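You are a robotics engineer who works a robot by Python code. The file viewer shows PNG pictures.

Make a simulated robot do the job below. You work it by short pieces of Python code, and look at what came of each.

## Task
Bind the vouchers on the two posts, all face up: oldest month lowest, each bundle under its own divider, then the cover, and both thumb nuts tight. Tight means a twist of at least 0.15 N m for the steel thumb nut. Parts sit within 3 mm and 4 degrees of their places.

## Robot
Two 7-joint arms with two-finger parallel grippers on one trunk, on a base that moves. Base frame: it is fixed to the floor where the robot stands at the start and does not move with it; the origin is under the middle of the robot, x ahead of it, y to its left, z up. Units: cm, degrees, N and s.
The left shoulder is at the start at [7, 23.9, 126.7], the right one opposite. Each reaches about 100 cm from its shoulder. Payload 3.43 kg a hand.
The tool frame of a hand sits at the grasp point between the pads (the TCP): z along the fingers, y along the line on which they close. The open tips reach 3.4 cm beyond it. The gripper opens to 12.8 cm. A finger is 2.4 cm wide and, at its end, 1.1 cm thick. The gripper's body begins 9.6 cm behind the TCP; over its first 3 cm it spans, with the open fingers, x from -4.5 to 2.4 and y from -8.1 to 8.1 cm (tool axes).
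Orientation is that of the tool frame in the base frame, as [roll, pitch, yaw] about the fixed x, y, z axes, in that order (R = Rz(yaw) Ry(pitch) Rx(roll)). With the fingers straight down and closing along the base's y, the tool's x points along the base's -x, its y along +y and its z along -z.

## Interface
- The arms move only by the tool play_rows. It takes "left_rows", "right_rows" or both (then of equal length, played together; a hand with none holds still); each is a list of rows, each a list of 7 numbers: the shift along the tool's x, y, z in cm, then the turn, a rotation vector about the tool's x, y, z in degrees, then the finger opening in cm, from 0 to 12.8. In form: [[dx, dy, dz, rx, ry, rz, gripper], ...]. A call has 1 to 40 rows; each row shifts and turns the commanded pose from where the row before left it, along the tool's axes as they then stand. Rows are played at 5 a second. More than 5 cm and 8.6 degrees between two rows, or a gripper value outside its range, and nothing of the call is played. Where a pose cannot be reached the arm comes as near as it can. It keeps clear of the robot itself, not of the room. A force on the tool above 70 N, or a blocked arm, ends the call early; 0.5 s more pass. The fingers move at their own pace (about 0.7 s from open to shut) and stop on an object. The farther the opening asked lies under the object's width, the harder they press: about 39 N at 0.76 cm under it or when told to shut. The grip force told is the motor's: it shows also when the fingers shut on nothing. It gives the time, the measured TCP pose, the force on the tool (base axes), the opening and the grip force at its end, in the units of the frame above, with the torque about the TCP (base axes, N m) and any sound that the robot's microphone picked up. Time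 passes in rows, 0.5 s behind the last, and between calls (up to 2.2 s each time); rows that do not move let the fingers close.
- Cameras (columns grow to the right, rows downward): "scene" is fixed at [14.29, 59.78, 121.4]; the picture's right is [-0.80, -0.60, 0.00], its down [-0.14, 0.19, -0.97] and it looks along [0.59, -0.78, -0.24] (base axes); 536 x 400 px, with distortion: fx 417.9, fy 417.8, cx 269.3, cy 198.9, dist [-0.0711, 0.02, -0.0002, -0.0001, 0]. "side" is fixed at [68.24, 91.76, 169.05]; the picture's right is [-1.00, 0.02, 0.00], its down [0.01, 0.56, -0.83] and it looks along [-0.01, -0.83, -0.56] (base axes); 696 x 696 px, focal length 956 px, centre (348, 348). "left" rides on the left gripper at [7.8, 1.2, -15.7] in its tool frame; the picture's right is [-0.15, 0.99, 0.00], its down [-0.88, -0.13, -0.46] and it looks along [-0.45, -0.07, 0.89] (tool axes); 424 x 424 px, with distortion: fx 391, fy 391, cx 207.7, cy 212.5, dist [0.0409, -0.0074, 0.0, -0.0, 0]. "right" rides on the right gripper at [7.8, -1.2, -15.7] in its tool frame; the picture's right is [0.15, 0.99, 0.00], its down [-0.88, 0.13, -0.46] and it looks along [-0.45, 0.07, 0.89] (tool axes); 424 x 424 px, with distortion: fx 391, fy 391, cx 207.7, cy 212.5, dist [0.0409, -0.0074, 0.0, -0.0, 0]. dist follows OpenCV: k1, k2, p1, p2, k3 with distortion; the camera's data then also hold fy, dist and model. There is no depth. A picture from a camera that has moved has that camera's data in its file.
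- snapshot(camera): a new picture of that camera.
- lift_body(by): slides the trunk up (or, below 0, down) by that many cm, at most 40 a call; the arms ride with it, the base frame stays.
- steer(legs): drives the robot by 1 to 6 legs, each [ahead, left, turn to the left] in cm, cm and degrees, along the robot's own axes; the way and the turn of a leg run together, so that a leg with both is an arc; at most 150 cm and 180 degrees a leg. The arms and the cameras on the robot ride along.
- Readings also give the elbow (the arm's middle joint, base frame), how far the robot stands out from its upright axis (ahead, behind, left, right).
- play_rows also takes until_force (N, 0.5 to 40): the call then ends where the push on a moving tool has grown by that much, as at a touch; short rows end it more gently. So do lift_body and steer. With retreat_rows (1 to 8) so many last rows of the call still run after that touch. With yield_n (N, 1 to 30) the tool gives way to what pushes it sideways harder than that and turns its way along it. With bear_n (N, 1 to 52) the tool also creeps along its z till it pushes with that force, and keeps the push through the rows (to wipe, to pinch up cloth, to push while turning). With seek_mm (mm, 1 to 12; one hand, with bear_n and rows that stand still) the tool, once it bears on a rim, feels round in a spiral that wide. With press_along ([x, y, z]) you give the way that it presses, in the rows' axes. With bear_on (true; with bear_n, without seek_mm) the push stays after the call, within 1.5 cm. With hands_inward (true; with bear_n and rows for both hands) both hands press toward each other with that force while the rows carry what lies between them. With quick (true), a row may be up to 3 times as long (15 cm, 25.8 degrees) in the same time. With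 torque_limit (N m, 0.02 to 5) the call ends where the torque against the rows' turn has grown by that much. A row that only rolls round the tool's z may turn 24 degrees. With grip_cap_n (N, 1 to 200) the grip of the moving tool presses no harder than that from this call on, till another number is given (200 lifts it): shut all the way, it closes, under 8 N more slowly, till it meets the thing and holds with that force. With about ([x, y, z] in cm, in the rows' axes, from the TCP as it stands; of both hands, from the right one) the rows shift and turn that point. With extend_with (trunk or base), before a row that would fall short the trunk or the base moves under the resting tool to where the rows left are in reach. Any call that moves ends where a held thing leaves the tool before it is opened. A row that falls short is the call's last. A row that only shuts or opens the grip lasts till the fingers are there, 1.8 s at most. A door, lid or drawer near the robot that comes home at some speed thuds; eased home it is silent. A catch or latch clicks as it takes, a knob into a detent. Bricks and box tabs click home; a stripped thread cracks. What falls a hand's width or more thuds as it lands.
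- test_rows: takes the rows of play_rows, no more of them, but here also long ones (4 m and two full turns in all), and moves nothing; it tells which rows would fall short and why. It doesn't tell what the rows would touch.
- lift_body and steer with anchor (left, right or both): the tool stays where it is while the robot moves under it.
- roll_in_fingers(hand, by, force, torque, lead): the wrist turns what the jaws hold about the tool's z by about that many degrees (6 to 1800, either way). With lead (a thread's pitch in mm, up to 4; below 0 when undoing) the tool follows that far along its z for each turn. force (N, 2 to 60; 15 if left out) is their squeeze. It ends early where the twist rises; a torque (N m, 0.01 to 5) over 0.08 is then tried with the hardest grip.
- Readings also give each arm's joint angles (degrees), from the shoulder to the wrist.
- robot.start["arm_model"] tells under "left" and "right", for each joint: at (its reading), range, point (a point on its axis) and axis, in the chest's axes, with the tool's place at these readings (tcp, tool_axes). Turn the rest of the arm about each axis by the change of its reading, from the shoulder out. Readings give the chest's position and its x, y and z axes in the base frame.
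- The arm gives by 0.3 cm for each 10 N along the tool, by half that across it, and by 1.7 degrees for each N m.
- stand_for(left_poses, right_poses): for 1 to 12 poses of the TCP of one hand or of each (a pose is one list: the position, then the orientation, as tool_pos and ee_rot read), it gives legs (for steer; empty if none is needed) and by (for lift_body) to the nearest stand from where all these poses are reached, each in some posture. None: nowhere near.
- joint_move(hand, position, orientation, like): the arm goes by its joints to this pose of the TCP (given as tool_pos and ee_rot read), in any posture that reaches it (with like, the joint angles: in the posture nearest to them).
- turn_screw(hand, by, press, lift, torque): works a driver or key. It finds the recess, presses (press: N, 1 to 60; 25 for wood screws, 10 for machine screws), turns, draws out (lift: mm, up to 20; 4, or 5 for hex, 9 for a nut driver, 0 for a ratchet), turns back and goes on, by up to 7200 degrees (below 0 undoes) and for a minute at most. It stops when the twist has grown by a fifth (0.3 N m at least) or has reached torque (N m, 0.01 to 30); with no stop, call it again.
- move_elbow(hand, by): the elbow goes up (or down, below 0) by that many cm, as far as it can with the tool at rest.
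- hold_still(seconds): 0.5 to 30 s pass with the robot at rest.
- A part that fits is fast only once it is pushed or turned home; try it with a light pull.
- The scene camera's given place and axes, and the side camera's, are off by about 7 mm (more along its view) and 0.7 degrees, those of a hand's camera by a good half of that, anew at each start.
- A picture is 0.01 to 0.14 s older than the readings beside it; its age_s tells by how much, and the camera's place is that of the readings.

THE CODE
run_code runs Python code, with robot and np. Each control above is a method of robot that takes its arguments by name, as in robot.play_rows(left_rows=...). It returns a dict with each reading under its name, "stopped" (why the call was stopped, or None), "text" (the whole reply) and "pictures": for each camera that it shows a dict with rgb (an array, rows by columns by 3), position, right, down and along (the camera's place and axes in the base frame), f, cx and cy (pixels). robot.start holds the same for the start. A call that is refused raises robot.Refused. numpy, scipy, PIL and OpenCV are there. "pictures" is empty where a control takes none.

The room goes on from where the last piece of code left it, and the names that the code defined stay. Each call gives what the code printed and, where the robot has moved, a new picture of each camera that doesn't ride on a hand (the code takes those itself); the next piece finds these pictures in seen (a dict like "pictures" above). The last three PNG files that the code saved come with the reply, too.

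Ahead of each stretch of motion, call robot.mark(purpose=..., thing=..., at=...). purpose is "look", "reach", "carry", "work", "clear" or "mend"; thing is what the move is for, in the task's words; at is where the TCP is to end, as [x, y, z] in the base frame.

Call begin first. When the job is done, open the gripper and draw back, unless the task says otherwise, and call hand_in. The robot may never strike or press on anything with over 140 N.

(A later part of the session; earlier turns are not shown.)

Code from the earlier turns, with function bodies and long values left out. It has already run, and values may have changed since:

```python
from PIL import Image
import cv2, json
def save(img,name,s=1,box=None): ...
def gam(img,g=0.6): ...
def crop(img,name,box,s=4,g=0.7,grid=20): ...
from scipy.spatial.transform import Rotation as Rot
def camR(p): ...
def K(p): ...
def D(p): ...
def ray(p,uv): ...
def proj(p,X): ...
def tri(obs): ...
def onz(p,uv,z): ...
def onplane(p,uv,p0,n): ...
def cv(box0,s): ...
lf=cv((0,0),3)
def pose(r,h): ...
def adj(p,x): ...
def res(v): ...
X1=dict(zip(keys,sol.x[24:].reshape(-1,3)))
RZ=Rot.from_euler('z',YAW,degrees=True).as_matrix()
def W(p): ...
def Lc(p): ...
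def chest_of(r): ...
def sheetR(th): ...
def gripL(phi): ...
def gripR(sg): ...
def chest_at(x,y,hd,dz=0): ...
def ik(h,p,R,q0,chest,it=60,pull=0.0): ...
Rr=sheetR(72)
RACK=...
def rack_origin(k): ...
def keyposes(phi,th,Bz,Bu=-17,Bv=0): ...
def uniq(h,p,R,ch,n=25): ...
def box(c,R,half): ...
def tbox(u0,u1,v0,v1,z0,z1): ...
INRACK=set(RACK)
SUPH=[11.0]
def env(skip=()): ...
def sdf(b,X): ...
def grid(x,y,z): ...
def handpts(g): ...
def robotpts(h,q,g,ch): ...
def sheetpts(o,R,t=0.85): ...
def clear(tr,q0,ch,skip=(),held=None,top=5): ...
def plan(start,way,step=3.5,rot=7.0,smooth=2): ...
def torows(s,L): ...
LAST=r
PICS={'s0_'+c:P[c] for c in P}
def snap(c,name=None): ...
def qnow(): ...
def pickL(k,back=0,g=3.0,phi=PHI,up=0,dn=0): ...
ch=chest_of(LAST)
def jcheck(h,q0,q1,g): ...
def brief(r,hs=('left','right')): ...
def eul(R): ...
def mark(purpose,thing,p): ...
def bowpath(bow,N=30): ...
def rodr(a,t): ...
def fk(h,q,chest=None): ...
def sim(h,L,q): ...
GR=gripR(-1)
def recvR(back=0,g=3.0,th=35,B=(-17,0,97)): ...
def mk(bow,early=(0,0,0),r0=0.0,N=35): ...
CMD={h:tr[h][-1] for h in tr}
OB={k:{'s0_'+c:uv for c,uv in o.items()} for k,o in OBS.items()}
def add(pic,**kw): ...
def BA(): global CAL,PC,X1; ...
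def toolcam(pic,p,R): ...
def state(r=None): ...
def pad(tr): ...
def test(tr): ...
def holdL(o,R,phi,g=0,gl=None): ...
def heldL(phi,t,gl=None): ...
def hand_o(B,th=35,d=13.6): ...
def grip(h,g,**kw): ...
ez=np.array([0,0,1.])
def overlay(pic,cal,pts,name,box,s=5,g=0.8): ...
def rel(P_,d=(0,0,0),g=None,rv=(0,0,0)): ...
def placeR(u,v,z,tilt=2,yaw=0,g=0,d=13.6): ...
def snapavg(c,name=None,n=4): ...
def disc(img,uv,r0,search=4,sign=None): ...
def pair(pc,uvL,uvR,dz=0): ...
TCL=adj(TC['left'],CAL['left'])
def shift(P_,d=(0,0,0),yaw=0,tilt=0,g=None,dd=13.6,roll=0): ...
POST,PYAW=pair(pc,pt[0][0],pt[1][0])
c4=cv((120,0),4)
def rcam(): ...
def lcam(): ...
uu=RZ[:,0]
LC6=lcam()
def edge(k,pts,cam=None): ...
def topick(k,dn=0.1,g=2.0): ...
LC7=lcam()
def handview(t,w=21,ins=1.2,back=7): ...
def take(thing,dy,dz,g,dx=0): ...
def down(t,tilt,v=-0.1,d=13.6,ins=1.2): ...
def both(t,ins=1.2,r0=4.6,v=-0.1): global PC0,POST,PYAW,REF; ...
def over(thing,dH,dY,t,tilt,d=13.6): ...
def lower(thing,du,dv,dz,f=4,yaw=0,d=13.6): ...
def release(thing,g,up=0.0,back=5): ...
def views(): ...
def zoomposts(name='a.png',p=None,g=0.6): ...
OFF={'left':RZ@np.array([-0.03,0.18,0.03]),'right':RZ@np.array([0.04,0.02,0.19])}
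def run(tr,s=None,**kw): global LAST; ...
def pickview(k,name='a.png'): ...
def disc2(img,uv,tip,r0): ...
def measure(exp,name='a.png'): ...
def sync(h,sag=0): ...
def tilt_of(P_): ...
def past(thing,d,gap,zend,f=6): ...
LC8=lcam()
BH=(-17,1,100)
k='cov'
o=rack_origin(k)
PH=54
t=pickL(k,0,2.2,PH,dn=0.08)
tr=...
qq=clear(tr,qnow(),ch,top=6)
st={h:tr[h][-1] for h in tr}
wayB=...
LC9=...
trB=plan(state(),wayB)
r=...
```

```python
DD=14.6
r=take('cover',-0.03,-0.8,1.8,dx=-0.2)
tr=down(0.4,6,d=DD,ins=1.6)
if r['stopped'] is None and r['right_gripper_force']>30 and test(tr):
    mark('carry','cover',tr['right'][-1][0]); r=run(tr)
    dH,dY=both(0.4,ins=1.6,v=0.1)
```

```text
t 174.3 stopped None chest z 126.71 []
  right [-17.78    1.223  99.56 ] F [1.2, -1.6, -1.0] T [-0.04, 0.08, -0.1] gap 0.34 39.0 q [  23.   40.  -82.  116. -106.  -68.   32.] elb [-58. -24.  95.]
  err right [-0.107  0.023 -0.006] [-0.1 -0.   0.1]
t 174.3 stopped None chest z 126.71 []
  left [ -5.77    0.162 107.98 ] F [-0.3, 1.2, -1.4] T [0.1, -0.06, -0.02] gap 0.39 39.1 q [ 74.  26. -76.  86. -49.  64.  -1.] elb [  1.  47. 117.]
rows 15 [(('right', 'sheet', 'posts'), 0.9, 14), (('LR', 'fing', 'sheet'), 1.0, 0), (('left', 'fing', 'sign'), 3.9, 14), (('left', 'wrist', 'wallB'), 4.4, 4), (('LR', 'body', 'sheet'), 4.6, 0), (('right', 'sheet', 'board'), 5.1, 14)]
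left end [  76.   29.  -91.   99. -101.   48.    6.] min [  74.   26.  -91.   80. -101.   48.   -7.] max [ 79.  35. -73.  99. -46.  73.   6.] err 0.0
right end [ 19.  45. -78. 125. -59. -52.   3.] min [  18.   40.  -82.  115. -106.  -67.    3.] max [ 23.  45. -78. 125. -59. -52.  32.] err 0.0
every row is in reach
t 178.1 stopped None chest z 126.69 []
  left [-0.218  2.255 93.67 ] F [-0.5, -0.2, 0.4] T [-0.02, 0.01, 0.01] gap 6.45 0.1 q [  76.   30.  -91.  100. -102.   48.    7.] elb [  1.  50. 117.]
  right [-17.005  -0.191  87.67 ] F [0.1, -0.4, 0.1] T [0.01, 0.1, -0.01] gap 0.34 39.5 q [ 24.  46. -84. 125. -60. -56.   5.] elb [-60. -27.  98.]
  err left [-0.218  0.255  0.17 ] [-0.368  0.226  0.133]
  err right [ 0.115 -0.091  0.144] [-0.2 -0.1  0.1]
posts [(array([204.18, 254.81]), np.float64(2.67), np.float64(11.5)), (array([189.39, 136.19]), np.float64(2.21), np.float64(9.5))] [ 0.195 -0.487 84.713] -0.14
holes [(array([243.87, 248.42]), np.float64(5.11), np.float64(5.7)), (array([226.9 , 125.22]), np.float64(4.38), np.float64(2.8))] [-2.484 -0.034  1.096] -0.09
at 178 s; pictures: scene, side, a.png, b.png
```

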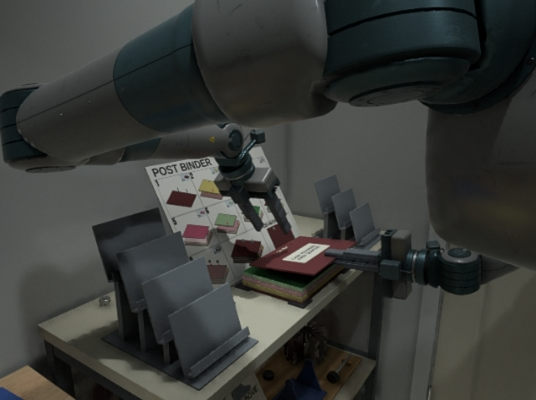

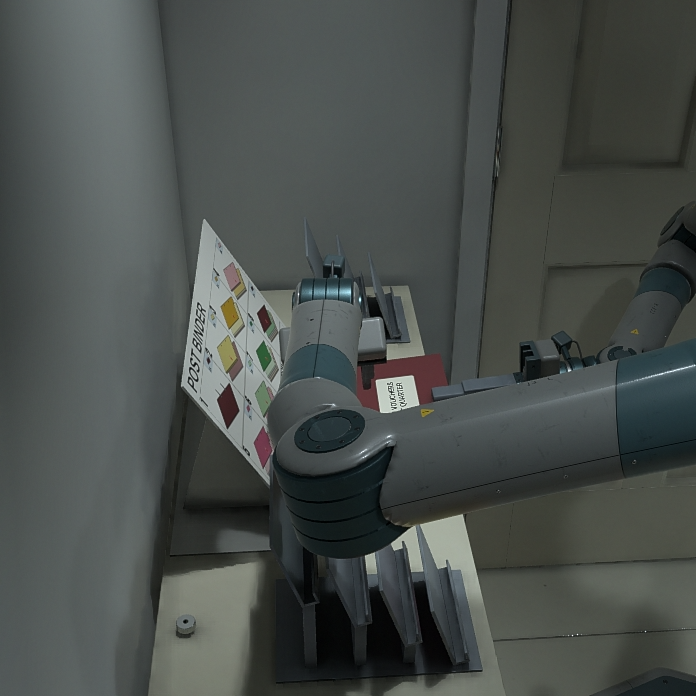

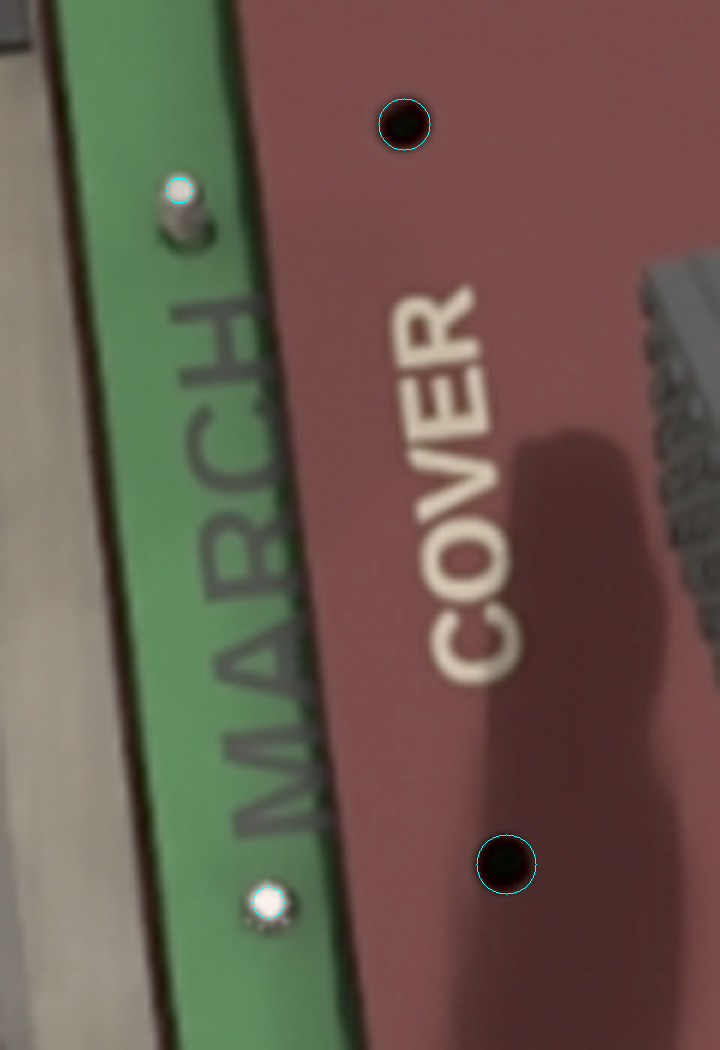

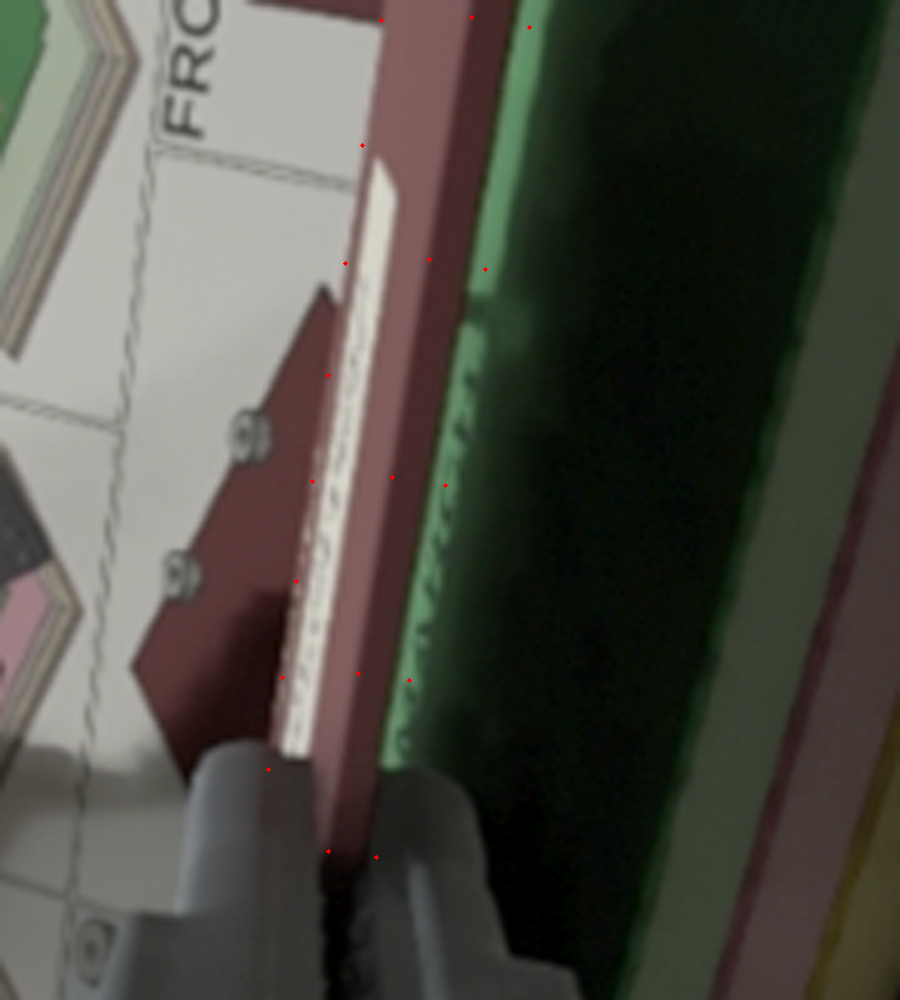

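```python
d,y,p_=over('cover',dH+[0.04,0,-0.05],dY,0.4,6,d=DD)
if np.linalg.norm(d+[0.01,0,0])<0.085:
    a=shift(CMD['right'],(-0.8*(d[0]+0.015),-0.8*d[1],-0.75))
    mark('carry','cover',a[0]); r=run(plan(state(),[{'right':shift(a,(0,0,0.6))},{'right':a,'n':3}],smooth=0),until_force=5)
    d,y,p_=measure(POST+[0,0,-0.05],'b.png')
```

```text
t 179.5 stopped None chest z 126.69 []
  right [-14.589  -0.332  87.17 ] F [0.4, 0.4, -0.1] T [-0.02, 0.12, -0.02] gap 0.34 38.9 q [ 25.  44. -83. 122. -58. -54.   5.] elb [-59. -26.  97.]
  err right [ 0.066 -0.243 -0.01 ] [-0.2  -0.1   0.01]
hole [-1.038 -1.001] tip [-0.208  0.25 ] r 2.7 rms 6.0
hole [-0.676 -1.58 ] tip [-0.171 -0.448] r 2.1 rms 4.0
off L,R [array([ 0.042, -0.084,  0.   ]), array([ 0.015, -0.127,  0.   ])] mean [ 0.028 -0.106  0.   ] yaw -0.19
at 179 s; pictures: scene, side, a.png
```

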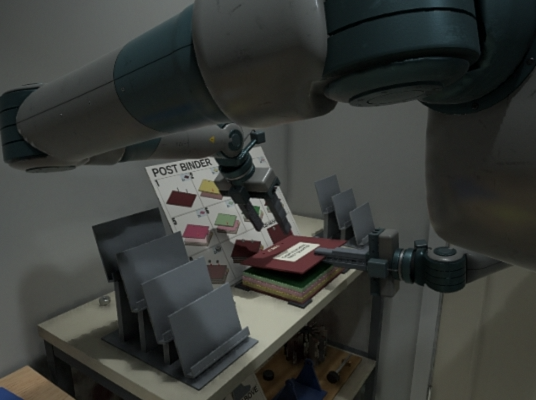

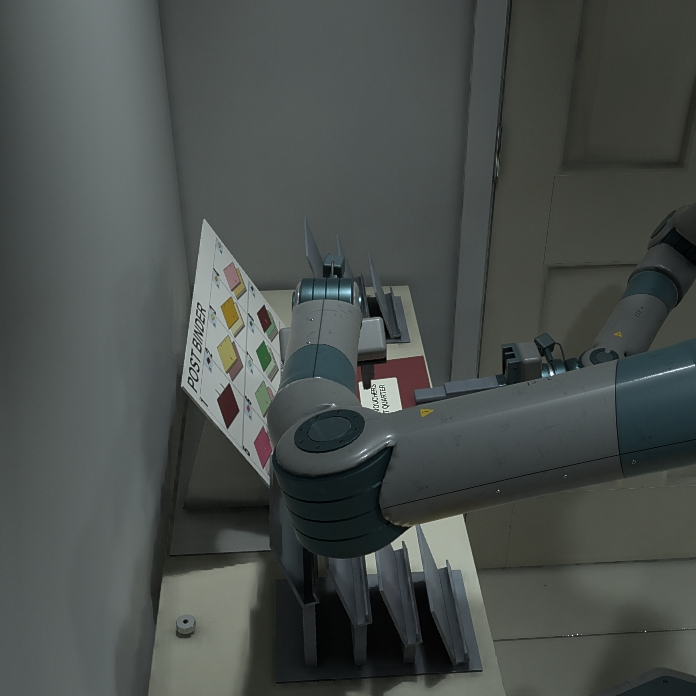

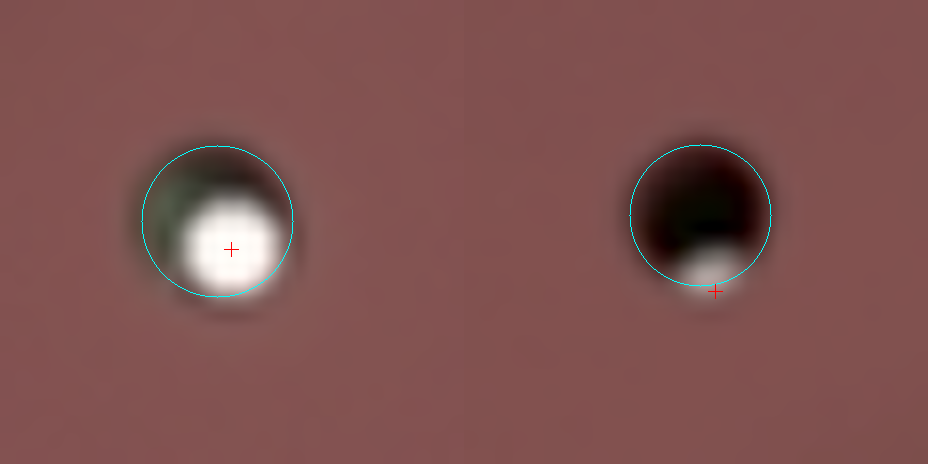

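```python
a=shift(CMD['right'],(-0.025,0.08,-0.18))
mark('carry','cover',a[0]); r=run(plan(state(),[{'right':a,'n':2}],smooth=0))
d,y,p_=measure(POST+[0,0,0.57])
if np.linalg.norm(d-[0.02,0,0])<0.075:
    a=shift(CMD['right'],(-0.7*(d[0]-0.01),-0.7*d[1],-0.62))
    mark('carry','cover',a[0]); r=run(plan(state(),[{'right':a,'n':3}],smooth=0),until_force=5)
    d,y,p_=measure(POST+[0,0,-0.05],'b.png')
```

```text
t 180.1 stopped None chest z 126.69 []
  right [-14.487  -0.107  87.1  ] F [-0.3, -0.4, -0.5] T [0.0, 0.14, 0.02] gap 0.34 39.2 q [ 25.  44. -83. 122. -58. -54.   5.] elb [-59. -26.  97.]
  err right [ 0.193 -0.098  0.1  ] [-0.1  -0.1   0.01]
hole [-0.629  0.324] tip [-0.125  0.134] r 2.9 rms 5.0
hole [-0.159  0.15 ] tip [ 0.117 -0.106] r 2.5 rms 3.7
off L,R [array([0.033, 0.008, 0.   ]), array([0.002, 0.001, 0.   ])] mean [0.018 0.004 0.   ] yaw -0.22
t 181.1 stopped None chest z 126.69 []
  right [-14.557  -0.103  86.4  ] F [-0.4, -0.3, 0.1] T [-0.02, 0.12, 0.0] gap 0.34 39.0 q [ 25.  44. -83. 121. -59. -54.   6.] elb [-59. -26.  97.]
  err right [ 0.128 -0.091  0.02 ] [-0.1  -0.1   0.01]
hole [-0.973  0.591] tip [-0.185  0.309] r 2.8 rms 5.4
hole [-0.418  0.226] tip [0.079 0.057] r 2.4 rms 3.8
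off L,R [array([0.053, 0.011, 0.   ]), array([ 0.015, -0.008,  0.   ])] mean [0.034 0.002 0.   ] yaw -0.27
at 181 s; pictures: scene, side, a.png, b.png
```

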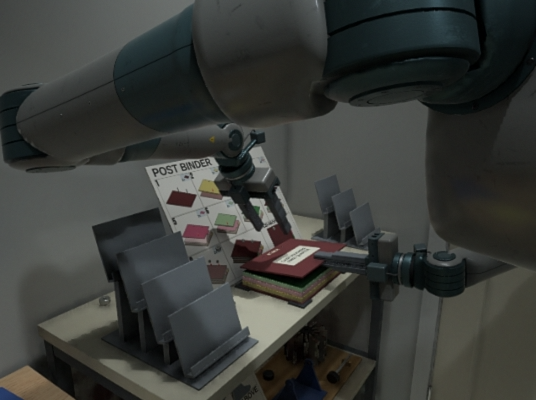

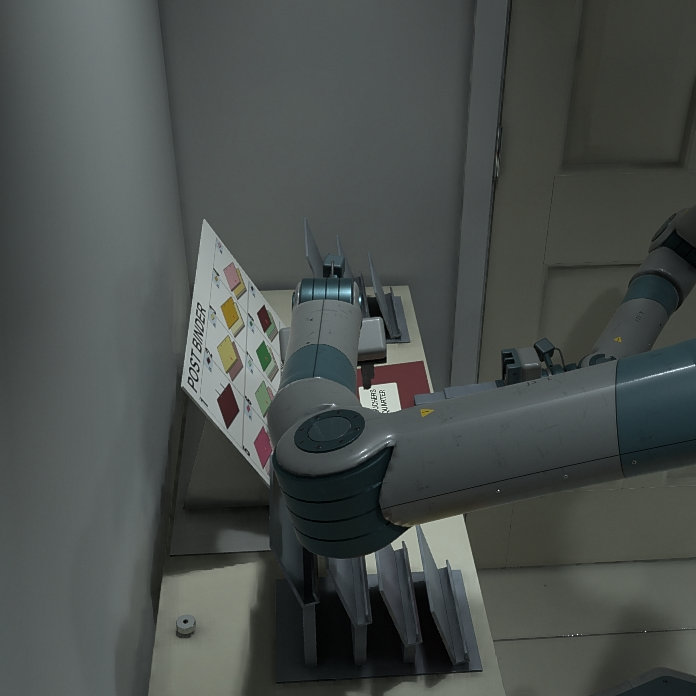

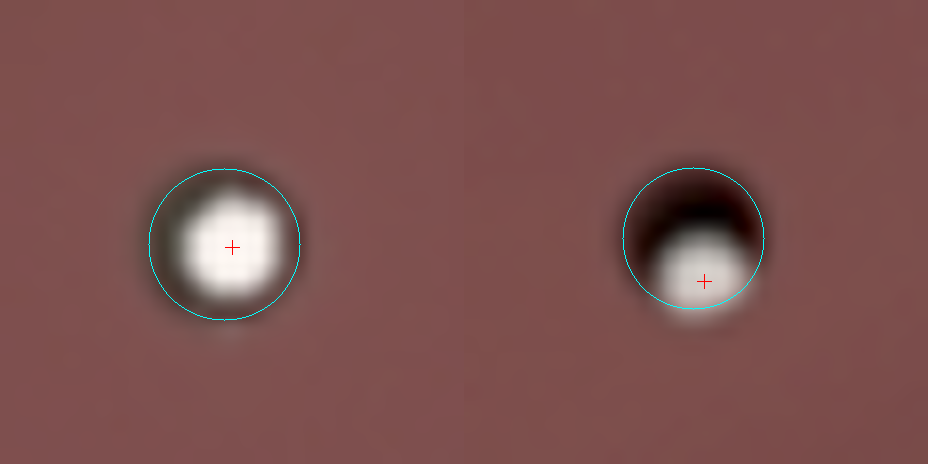

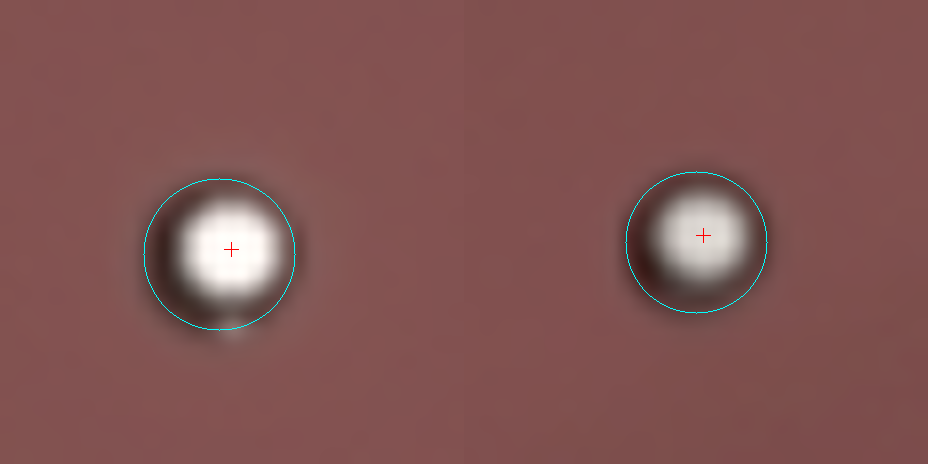

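```python
r=past('cover',(0.01,0.005),0.55,CMD['right'][0][2]-0.8)
if r['stopped'] is None and r['right_torque'][1]>-0.1: r=release('cover',0.95,up=0.1,back=4.5)
_=views(); _=zoomposts('c.png')
```

```text
t 182.9 stopped None chest z 126.69 []
  right [-14.634  -0.049  85.58 ] F [0.5, -0.6, -0.5] T [-0.03, 0.06, -0.02] gap 0.34 39.2 q [ 24.  43. -82. 120. -60. -53.   7.] elb [-59. -26.  96.]
  err right [ 0.071 -0.027 -0.   ] [-0.1  -0.1   0.01]
t 185.1 stopped None chest z 126.73 []
  right [-19.198  -0.002  85.8  ] F [-0.2, -0.3, 1.0] T [0.01, 0.01, 0.01] gap 1.02 0.1 q [ 20.  47. -84. 124. -65. -55.   8.] elb [-62. -26.  97.]
  err right [0.007 0.02  0.12 ] [-0.1  -0.1   0.01]
at 185 s; pictures: scene, side, a.png, b.png, c.png
```

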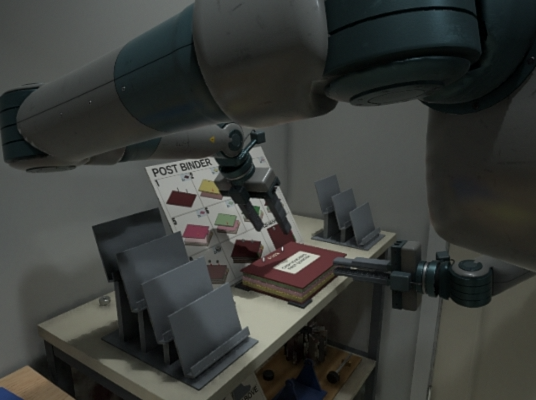

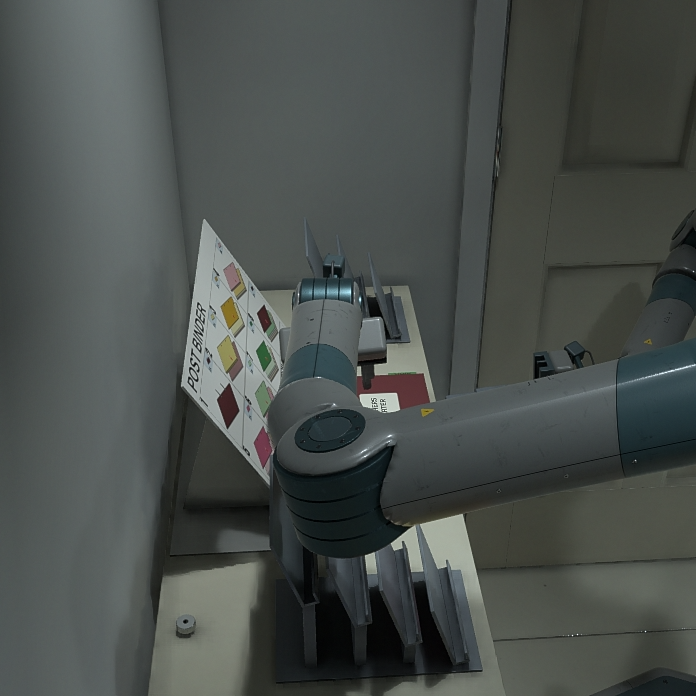

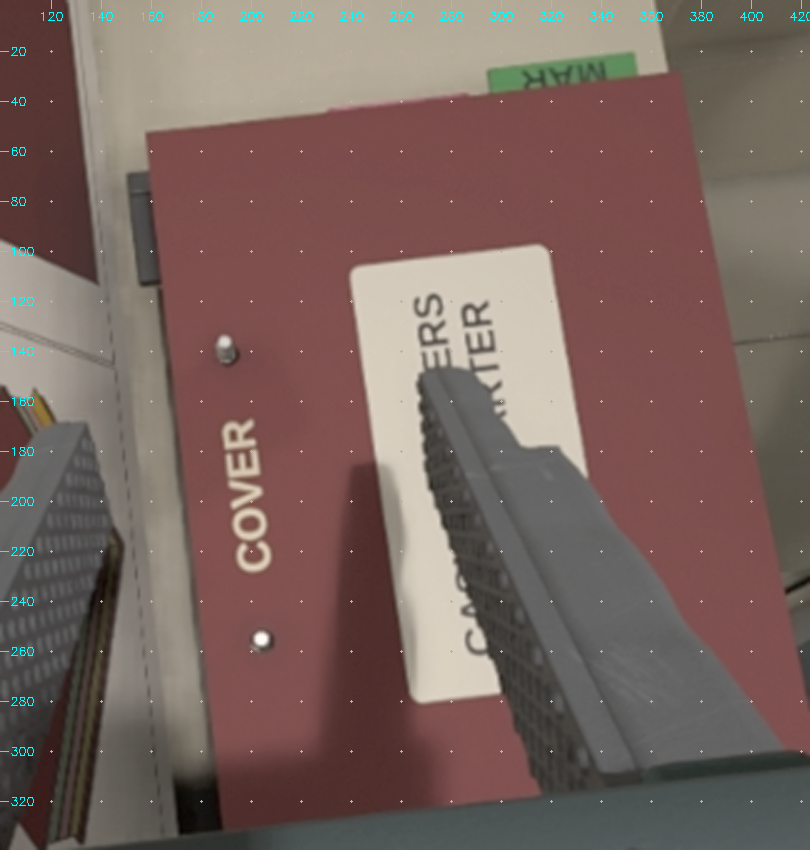

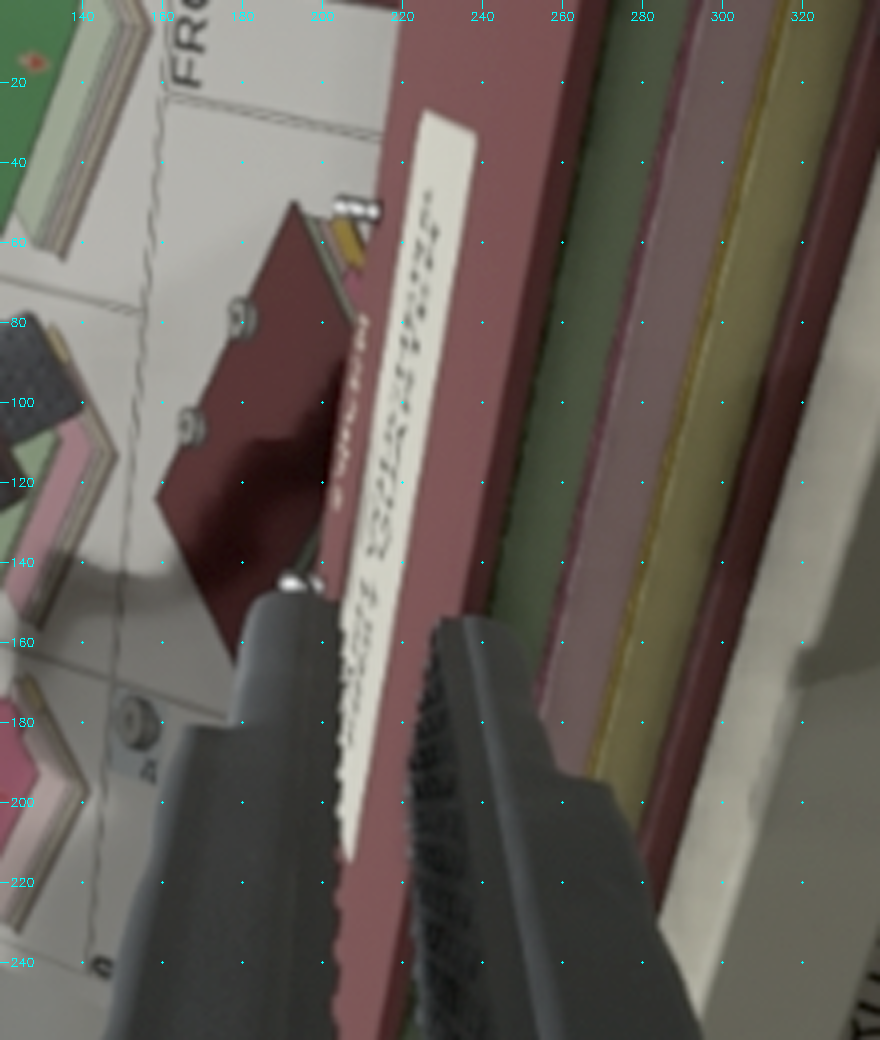

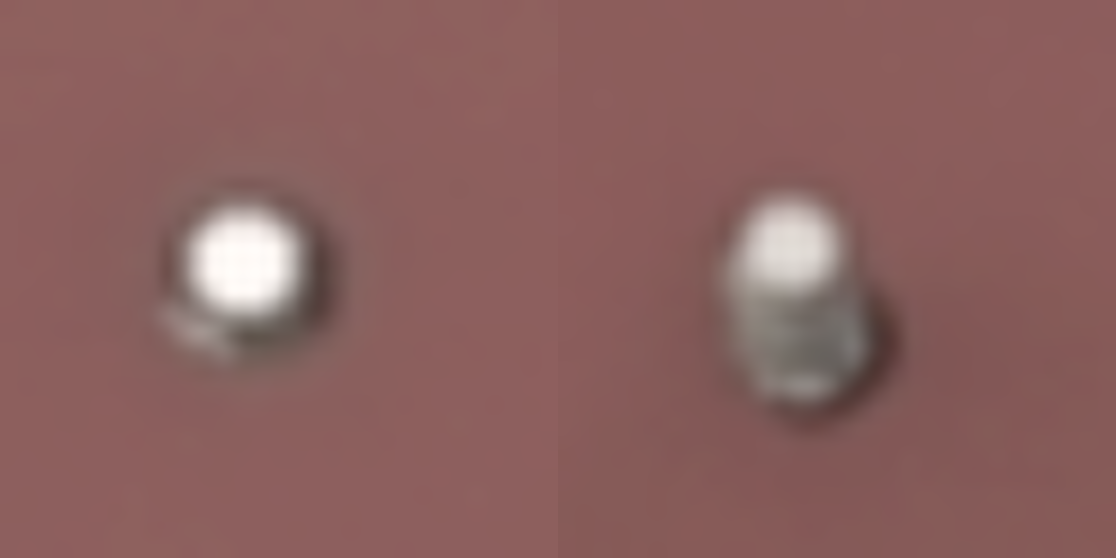

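```python
for nm,a,u in [('cover far',(377,190),1.6),('cover far',(323,530),1.6),('cover near',(552,200),-14.05),('cover near',(490,500),-14.05),('post',(334,205),0),('post foot',(383,211),0),('postL',(279,582),0)]:
    print(nm,Lc(onplane(rcam(),c4(*a),W([u,0,0]),uu)))
def patch(p,uv,h=22,s=10,g=0.8):
    x0,y0=int(uv[0])-h,int(uv[1])-h; return cv2.resize(gam(p['rgb'][y0:y0+2*h+1,x0:x0+2*h+1],g),None,fx=s,fy=s,interpolation=cv2.INTER_CUBIC)
sd=snapavg('side',n=10); sc=snapavg('scene',n=10)
Image.fromarray(np.vstack([np.hstack([patch(PICS['s9_left'],(157,107)),patch(PICS['s7_left'],(47,296))]),np.hstack([patch(sd,(185,626),g=0.5),patch(sc,(104,301),g=0.5)])])).save('a.png')
n9=disc(PICS['s9_left']['rgb'],(157,104.4),3.2,sign=-1,search=2); n7=disc(PICS['s7_left']['rgb'],(47,294.3),3.2,sign=-1,search=2); n8=disc(PICS['s8_left']['rgb'],(212.3,154),2.8,sign=-1,search=2); print(n9,n7,n8)
add('s9_left',nut1=tuple(n9[0])); add('s8_left',nut1=tuple(n8[0]),cov_TR=lf(794,144),base_near_L=lf(888,277)); add('s7_left',nut2=tuple(n7[0]),marD_TR=(259.3,55.3),febD_TR=(355.2,128.7))
add('s9_left',base_near_L=(60+597/3-.5,82/3-.5))
BA()
for k in ['nut1','nut2','postL_top','postR_top','base_near_L','table_nR']: print(k,Lc(X1[k]),[np.round(proj(PC[c],X1[k])-uv,1).tolist() for c,uv in OB[k].items()])
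print('CMD frame',Lc(onz(LC9,n9[0],81.3)),Lc(onz(LC8,n8[0],81.3)),Lc(onz(LC7,n7[0],81.3)),Lc(onz(LC6,lf(232,738),81.3)))
```

```text
cover far [ 1.6   -4.254 83.909]
cover far [ 1.6    3.105 84.013]
cover near [-14.05   -5.793  83.883]
cover near [-14.05   -2.151  83.922]
post [-0.    -3.998 84.94 ]
post foot [ 0.    -4.026 83.938]
postL [ 0.     3.942 85.041]
(array([157.128, 104.303]), np.float64(3.1697179551082315), np.float64(8.437298651111726)) (array([ 46.918, 294.413]), np.float64(3.502196751354807), np.float64(6.81406342699816)) (array([212.293, 153.771]), np.float64(2.6358141858209603), np.float64(13.390151698559066))
{'scene': array([ 0.347, -0.03 ,  1.791, -0.4  ,  0.422, -0.094]), 'side': array([-0.238,  0.023, -0.224,  0.121, -0.349,  0.078]), 'left': array([0.097, 0.088, 0.811, 0.19 , 0.164, 0.142]), 'right': array([-0.505, -0.11 ,  0.712, -0.595, -0.007, -0.192])} 64.01526547679748
{'s0_left': array([ 0.029, -0.026, -0.047, -0.015, -0.027,  0.008]), 's0_right': array([ 0.065,  0.064,  0.01 ,  0.015, -0.024, -0.007]), 's1_left': array([-0.005, -0.065, -0.032,  0.111, -0.039,  0.02 ]), 's1_right': array([ 0.058,  0.006,  0.038, -0.091,  0.071, -0.032]), 's2_left': array([ 0.025, -0.011, -0.046, -0.037,  0.01 ,  0.087]), 's3_left': array([-0.137, -0.078,  0.069,  0.03 , -0.035, -0.009]), 's4_left': array([ 0.005, -0.064, -0.009,  0.048,  0.001,  0.018]), 's5_left': array([ 0.004, -0.051, -0.008,  0.007, -0.002, -0.007]), 's5_right': array([ 0.329,  0.121, -0.043, -0.051,  0.076,  0.029]), 's6_left': array([ 0.076, -0.089,  0.018,  0.003,  0.033,  0.006]), 's7_left': array([-0.024,  0.032, -0.068, -0.014, -0.015, -0.069]), 's8_left': array([-0.072, -0.036, -0.021,  0.038,  0.05 , -0.01 ]), 's9_left': array([ 0.047, -0.004, -0.029,  0.024,  0.041, -0.001])}
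nut1 [-2.595 19.409 81.051] [[0.8, 0.1], [-0.4, 0.7], [-0.0, 0.2], [0.0, 0.1]]
nut2 [19.285 32.645 81.366] [[0.2, -0.3], [0.3, 0.2], [-0.2, 0.0], [-0.1, 0.2]]
postL_top [ 0.038  3.884 85.1  ] [[-0.4, -0.0], [0.1, -0.6], [0.8, -0.2], [0.3, 0.7], [-0.0, 0.0]]
postR_top [ 0.051 -4.093 85.1  ] [[-0.3, 0.1], [0.1, 0.3], [0.5, 0.2], [0.1, 0.1], [0.1, 0.3], [0.1, -0.3]]
base_near_L [-13.903  10.797  80.499] [[0.0, 0.3], [-0.4, 0.2], [-0.1, 0.3], [0.4, -0.1], [0.1, -0.2]]
table_nR [-15.802 -44.778  79.913] [[-0.1, -0.0], [-0.2, -0.2], [-0.1, 0.3], [0.0, 0.9], [0.3, 0.1]]
CMD frame [-2.39 19.28 81.3 ] [-2.286 19.379 81.3  ] [19.396 32.283 81.3  ] [19.293 32.323 81.3  ]
at 185 s; pictures: a.png
```

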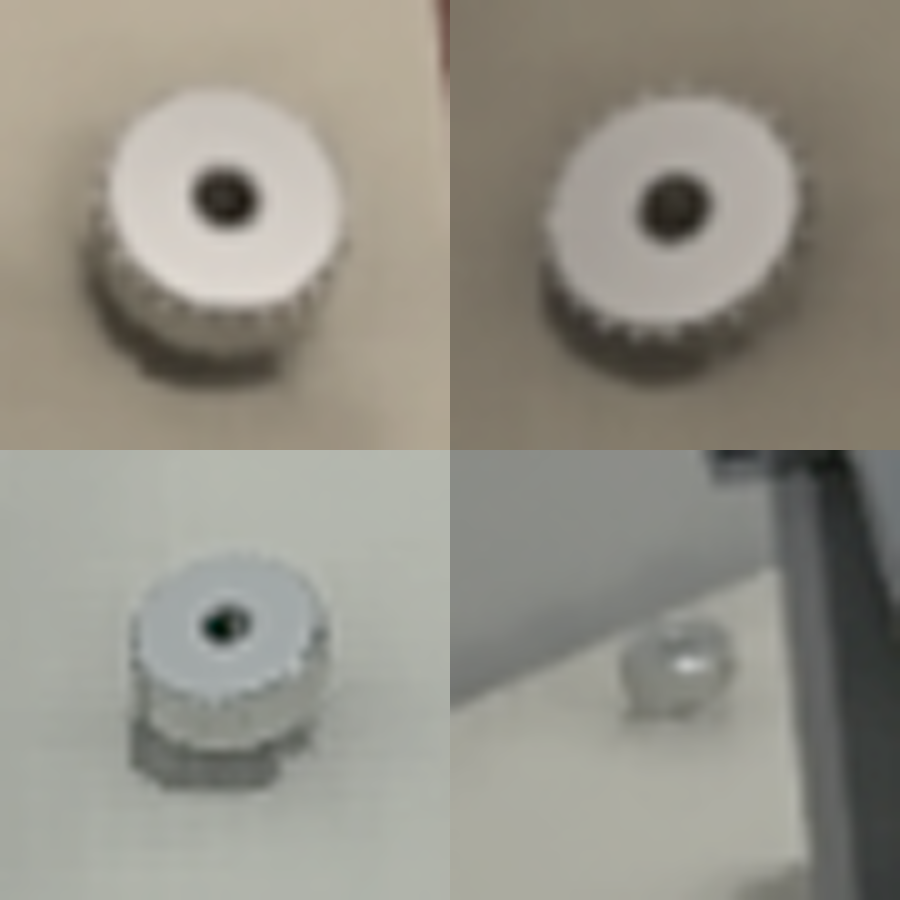

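```python
pr=snapavg('right',n=6); p,R,g=CMD['left']; g=LAST['left_finger_gap']
pts=[p+R@[x,y,3.4] for x in(-1.2,1.2) for y in(-g/2,g/2,g/2+1.1)]+[W([0,b,84.97]) for b in(3.95,-4.02)]
box=(60,30,240,180); s=6
im=cv2.resize(gam(pr['rgb'][box[1]:box[3],box[0]:box[2]],0.7),None,fx=s,fy=s,interpolation=cv2.INTER_CUBIC).copy()
for uv in proj(rcam(),pts): cv2.drawMarker(im,(int(round((uv[0]-box[0]+.5)*s)),int(round((uv[1]-box[1]+.5)*s))),(255,0,0),0,9,1)
Image.fromarray(im).save('a.png')
del box
def box(c,R,half): return (np.array(c,float),R,np.array(half,float))
```

```text
at 185 s; pictures: a.png
```

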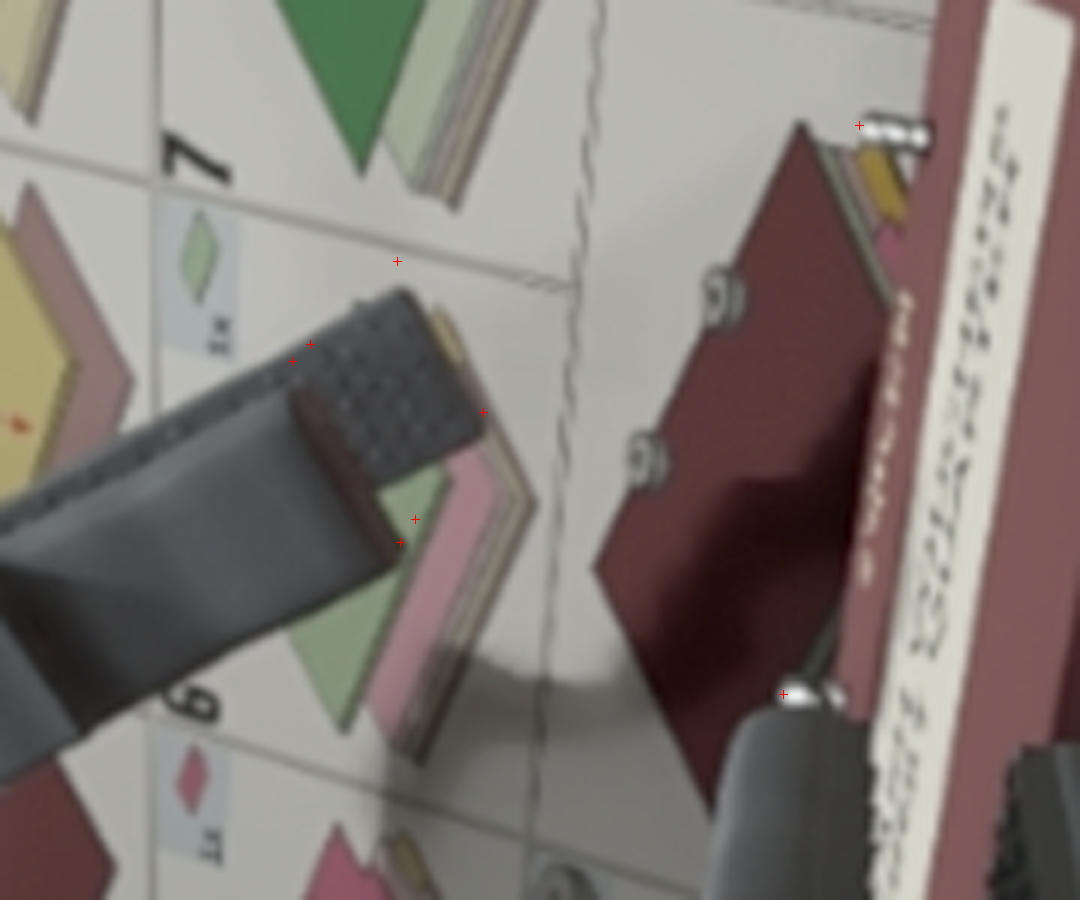

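```python
def downR(yaw=0,lean=0):   # yaw 0: camera toward -v, closing along u; lean: top toward the robot
    return RZ@Rot.from_euler('y',-lean,degrees=True).as_matrix()@Rot.from_euler('z',yaw,degrees=True).as_matrix()@RZ.T@sheetR(90)@gripL(90)
FIX=RZ@Rot.from_rotvec([0.3,-0.2,0],degrees=True).as_matrix()@RZ.T   # the hand's steady lean, taken out
_env=env
def env(skip=()):
    E=_env(skip); E['stack']=tbox(-14.05,1.6,-11.9,10.9,80,84.0); return {k:b for k,b in E.items() if k not in skip}
SUPH[0]=8.2
N1=np.array([-2.38,19.25]); OFF['left']=RZ@np.array([-0.2,0.24,0.05])
t=(W([*N1,87.0]),FIX@downR(),4.0)
tr=plan(state(),[{'left':(W([-2.38,18,93.5]),FIX@downR(),4.2),'right':rel(CMD['right'],g=6)},{'left':t,'step':2.2}])
qq=clear(tr,qnow(),ch,top=8)
clear({'left':[(W([*N1,83.85]),FIX@downR(),4.0)]},qq,ch,top=8)
test(tr)
```

```text
rows 12 [(('right', 'fing', 'table'), 1.1, 7), (('right', 'fing', 'stack'), 1.9, 0), (('right', 'fing', 'board'), 2.4, 6), (('left', 'fing', 'table'), 3.4, 11), (('left', 'body', 'marD_sup'), 3.5, 11), (('left', 'fing', 'sign'), 3.8, 11), (('left', 'fing', 'posts'), 5.1, 1), (('left', 'body', 'janD_sup'), 5.2, 11)]
left end [  82.   33. -104.  108. -103.   75.   13.] min [  76.   30. -104.   99. -103.   50.    6.] max [ 86.  33. -91. 110. -98.  78.  14.] err 0.0
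right end [ 17.  46. -79. 124. -64. -52.   6.] min [ 17.  46. -83. 124. -64. -55.   6.] max [ 20.  46. -79. 124. -64. -52.   8.] err 0.0
rows 1 [(('left', 'fing', 'table'), 0.2, 0), (('left', 'fing', 'sign'), 2.6, 0), (('left', 'body', 'marD_sup'), 2.7, 0), (('left', 'body', 'cov_sup'), 3.6, 0), (('left', 'body', 'janD_lip'), 4.7, 0), (('left', 'body', 'janD_sup'), 4.9, 0), (('left', 'body', 'sign'), 5.0, 0), (('left', 'body', 'marD_lip'), 5.6, 0)]
left end [  79.   32. -105.  106. -106.   73.   13.] min [  79.   32. -105.  106. -106.   73.   13.] max [  79.   32. -105.  106. -106.   73.   13.] err 0.0
every row is in reach
at 185 s; pictures: scene, side
```

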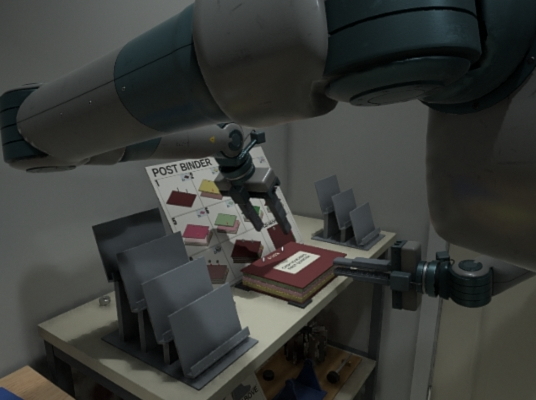

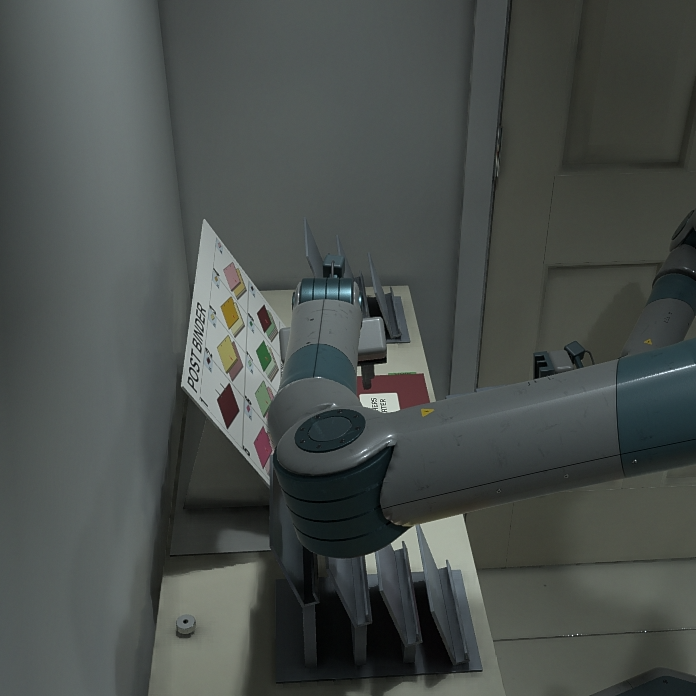

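```python
mark('reach','thumb nut',W([*N1,83.85])); r=run(tr)
def nutview(name='a.png',zt=2.55,bx=(140,100,270,230),s=8):
    p=snapavg('left',n=6); g=LAST['left_finger_gap']
    im=cv2.resize(gam(p['rgb'][bx[1]:bx[3],bx[0]:bx[2]],0.7),None,fx=s,fy=s,interpolation=cv2.INTER_CUBIC).copy()
    for uv in proj(TCL,[[x,y,3.4] for x in(-1.2,1.2) for y in(-g/2,g/2)]+[[0,0,zt]]): cv2.drawMarker(im,(int(round((uv[0]-bx[0]+.5)*s)),int(round((uv[1]-bx[1]+.5)*s))),(255,0,0),0,9,1)
    h=disc(p['rgb'],proj(TCL,[0,0,zt]),113/(zt+16.8),search=10,sign=-1); cv2.circle(im,(int(round((h[0][0]-bx[0]+.5)*s)),int(round((h[0][1]-bx[1]+.5)*s))),int(h[1]*s),(0,255,255),1)
    Image.fromarray(im).save(name); Y=onplane(TCL,h[0],ez*zt,ez); print('hole',h,'tool',Y,'table',Lc(CMD['left'][0]+CMD['left'][1]@Y)); return p,h[0],Y
pA,hA,Y=nutview(zt=5.7); LCA=lcam()
print(Lc(tri([(LCA,hA),(LC9,n9[0]),(LC8,n8[0])])[0]))
```

```text
t 188.0 stopped None chest z 126.78 []
  left [-2.473 19.422 87.02 ] F [0.3, 0.3, 0.2] T [0.04, -0.02, 0.02] gap 3.98 0.2 q [  81.   33. -104.  110. -104.   75.   14.] elb [  2.  52. 120.]
  right [-19.236   0.04   85.75 ] F [-0.4, 0.1, 0.7] T [0.05, -0.01, -0.02] gap 6.06 0.0 q [ 20.  47. -84. 124. -65. -55.   8.] elb [-62. -26.  97.]
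  err left [-0.093  0.172  0.02 ] [-0.1  0.2  0.1]
  err right [-0.031  0.062  0.07 ] [ 0.   -0.    0.01]
hole (array([204.996, 163.338]), np.float64(5.393955052967505), np.float64(7.5286901067040946)) tool [0.079 0.075 5.7  ] table [-2.435 19.201 81.299]
[-2.395 19.247 81.121]
at 188 s; pictures: scene, side, a.png
```

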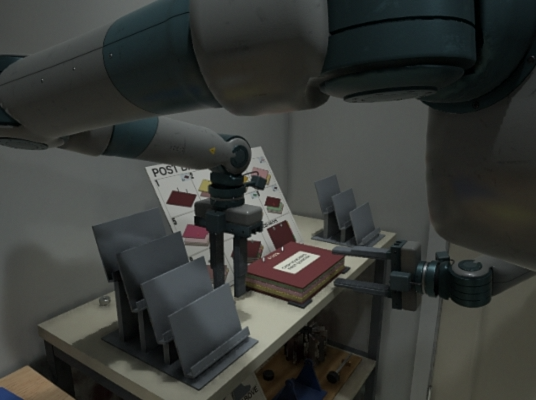

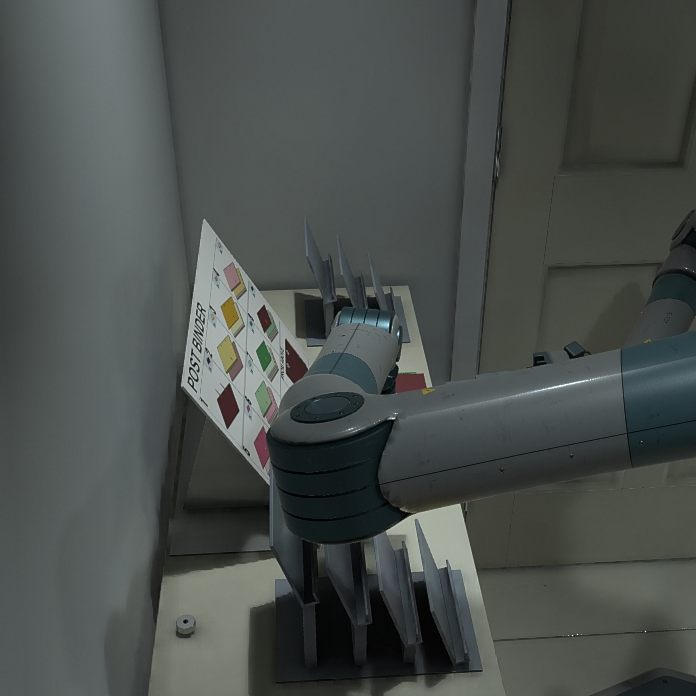

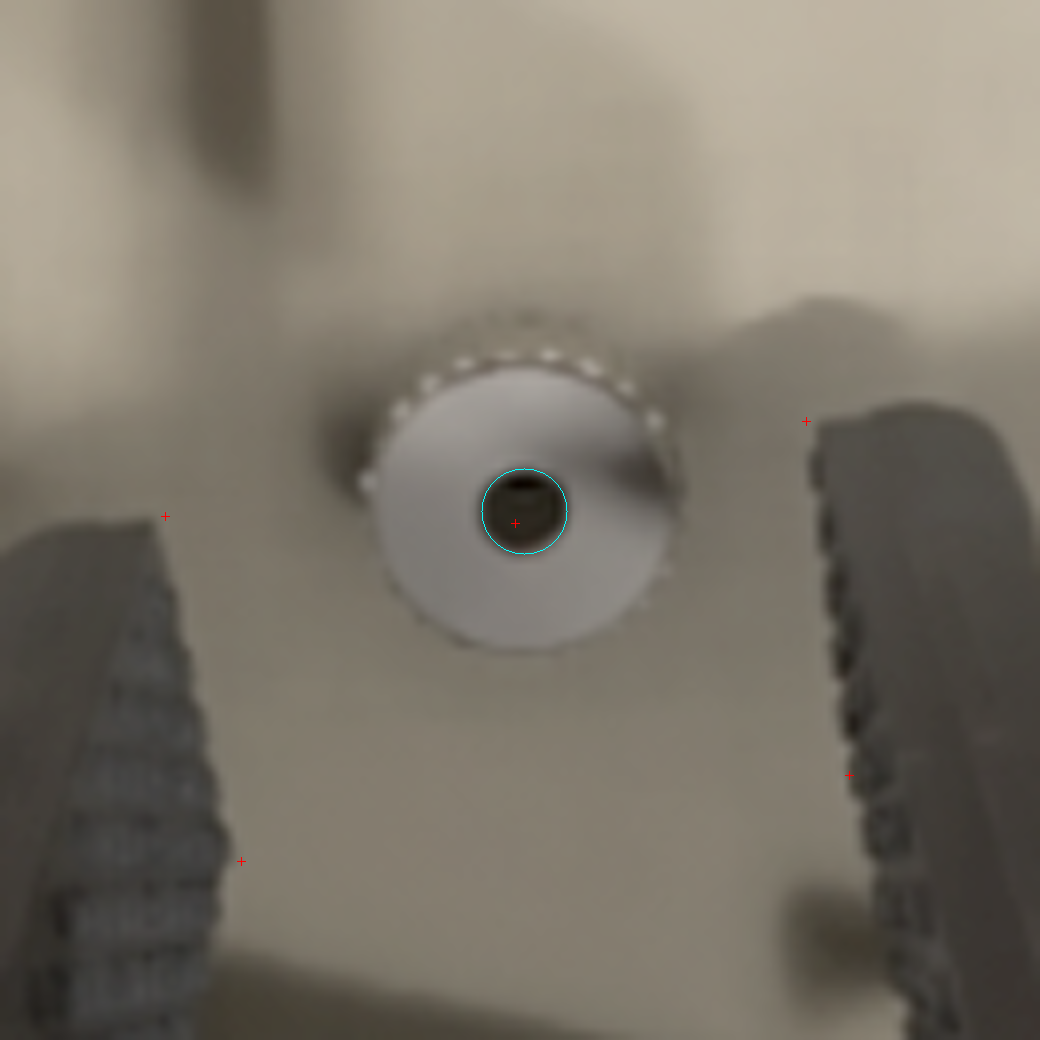

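```python
print(CMD)
print(Lc(CMD['left'][0]), Lc(CMD['right'][0]))
print(FIX)
print(LAST['text'] if isinstance(LAST,dict) and 'text' in LAST else type(LAST))
```

```text
{'left': (array([65.932,  2.853, 87.   ]), array([[ 0.054, -0.999,  0.003],
       [-0.999, -0.054,  0.005],
       [-0.005, -0.003, -1.   ]]), np.float64(4.0)), 'right': (array([ 50.174, -17.3  ,  85.68 ]), array([[ 0.056, -0.104,  0.993],
       [-0.998, -0.006,  0.055],
       [ 0.   , -0.995, -0.105]]), np.float64(6.0))}
[-2.38 19.25 87.  ] [-19.205  -0.022  85.68 ]
[[ 1.    -0.    -0.003]
 [-0.     1.    -0.005]
 [ 0.003  0.005  1.   ]]
time_s: 188.0
left_tool_pos: [65.83, 3.02, 87.02]
left_ee_rot: [180.0, 0.2, -86.8]
left_ft_force: [0.3, 0.3, 0.2]
left_torque: [0.04, -0.02, 0.02]
left_finger_gap: 3.98
left_gripper_force: 0.2
left_joint angles: [81.4, 33.1, -104.2, 109.5, -103.6, 74.9, 14.1]
left_elbow: [68.65, 35.67, 120.32]
right_tool_pos: [50.14, -17.24, 85.75]
right_ee_rot: [-96.0, 0.0, -86.8]
right_ft_force: [-0.4, 0.1, 0.7]
right_torque: [0.05, -0.01, -0.02]
right_finger_gap: 6.06
right_gripper_force: 0.0
right_joint angles: [20.3, 46.7, -83.9, 123.8, -64.7, -55.3, 8.3]
right_elbow: [8.69, -45.77, 97.26]
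left joints allow a turn about the tool's z of: [190.0, -160.0]
right joints allow a turn about the tool's z of: [320.0, -190.0]
trunk travel left (down, up): [-74.8, 19.2]
robot x, y, heading: [11.38, 10.21, -21.8]
stands out: [60.6, 29.9, 52.1, 60.2]
chest position: [11.35, 9.95, 126.78]
chest axes: [[0.9295, -0.3689, -0.0033], [0.3689, 0.9295, 0.0003], [0.0029, -0.0015, 1.0]]
at 188 s; pictures: none, as the robot has not moved
```

```python
p,h,Y=nutview('a.png',zt=87-81.2)
pl=snapavg('left'); crop(pl['rgb'],'b.png',(0,0,424,424),2)
ps=snapavg('side'); crop(ps['rgb'],'c.png',(0,0,696,696),1.5,grid=50)
```

```text
hole (array([204.995, 163.341]), np.float64(5.387997441839508), np.float64(7.32156753480293)) tool [0.044 0.069 5.8  ] table [-2.429 19.237 81.2  ]
at 188 s; pictures: a.png, b.png, c.png
```

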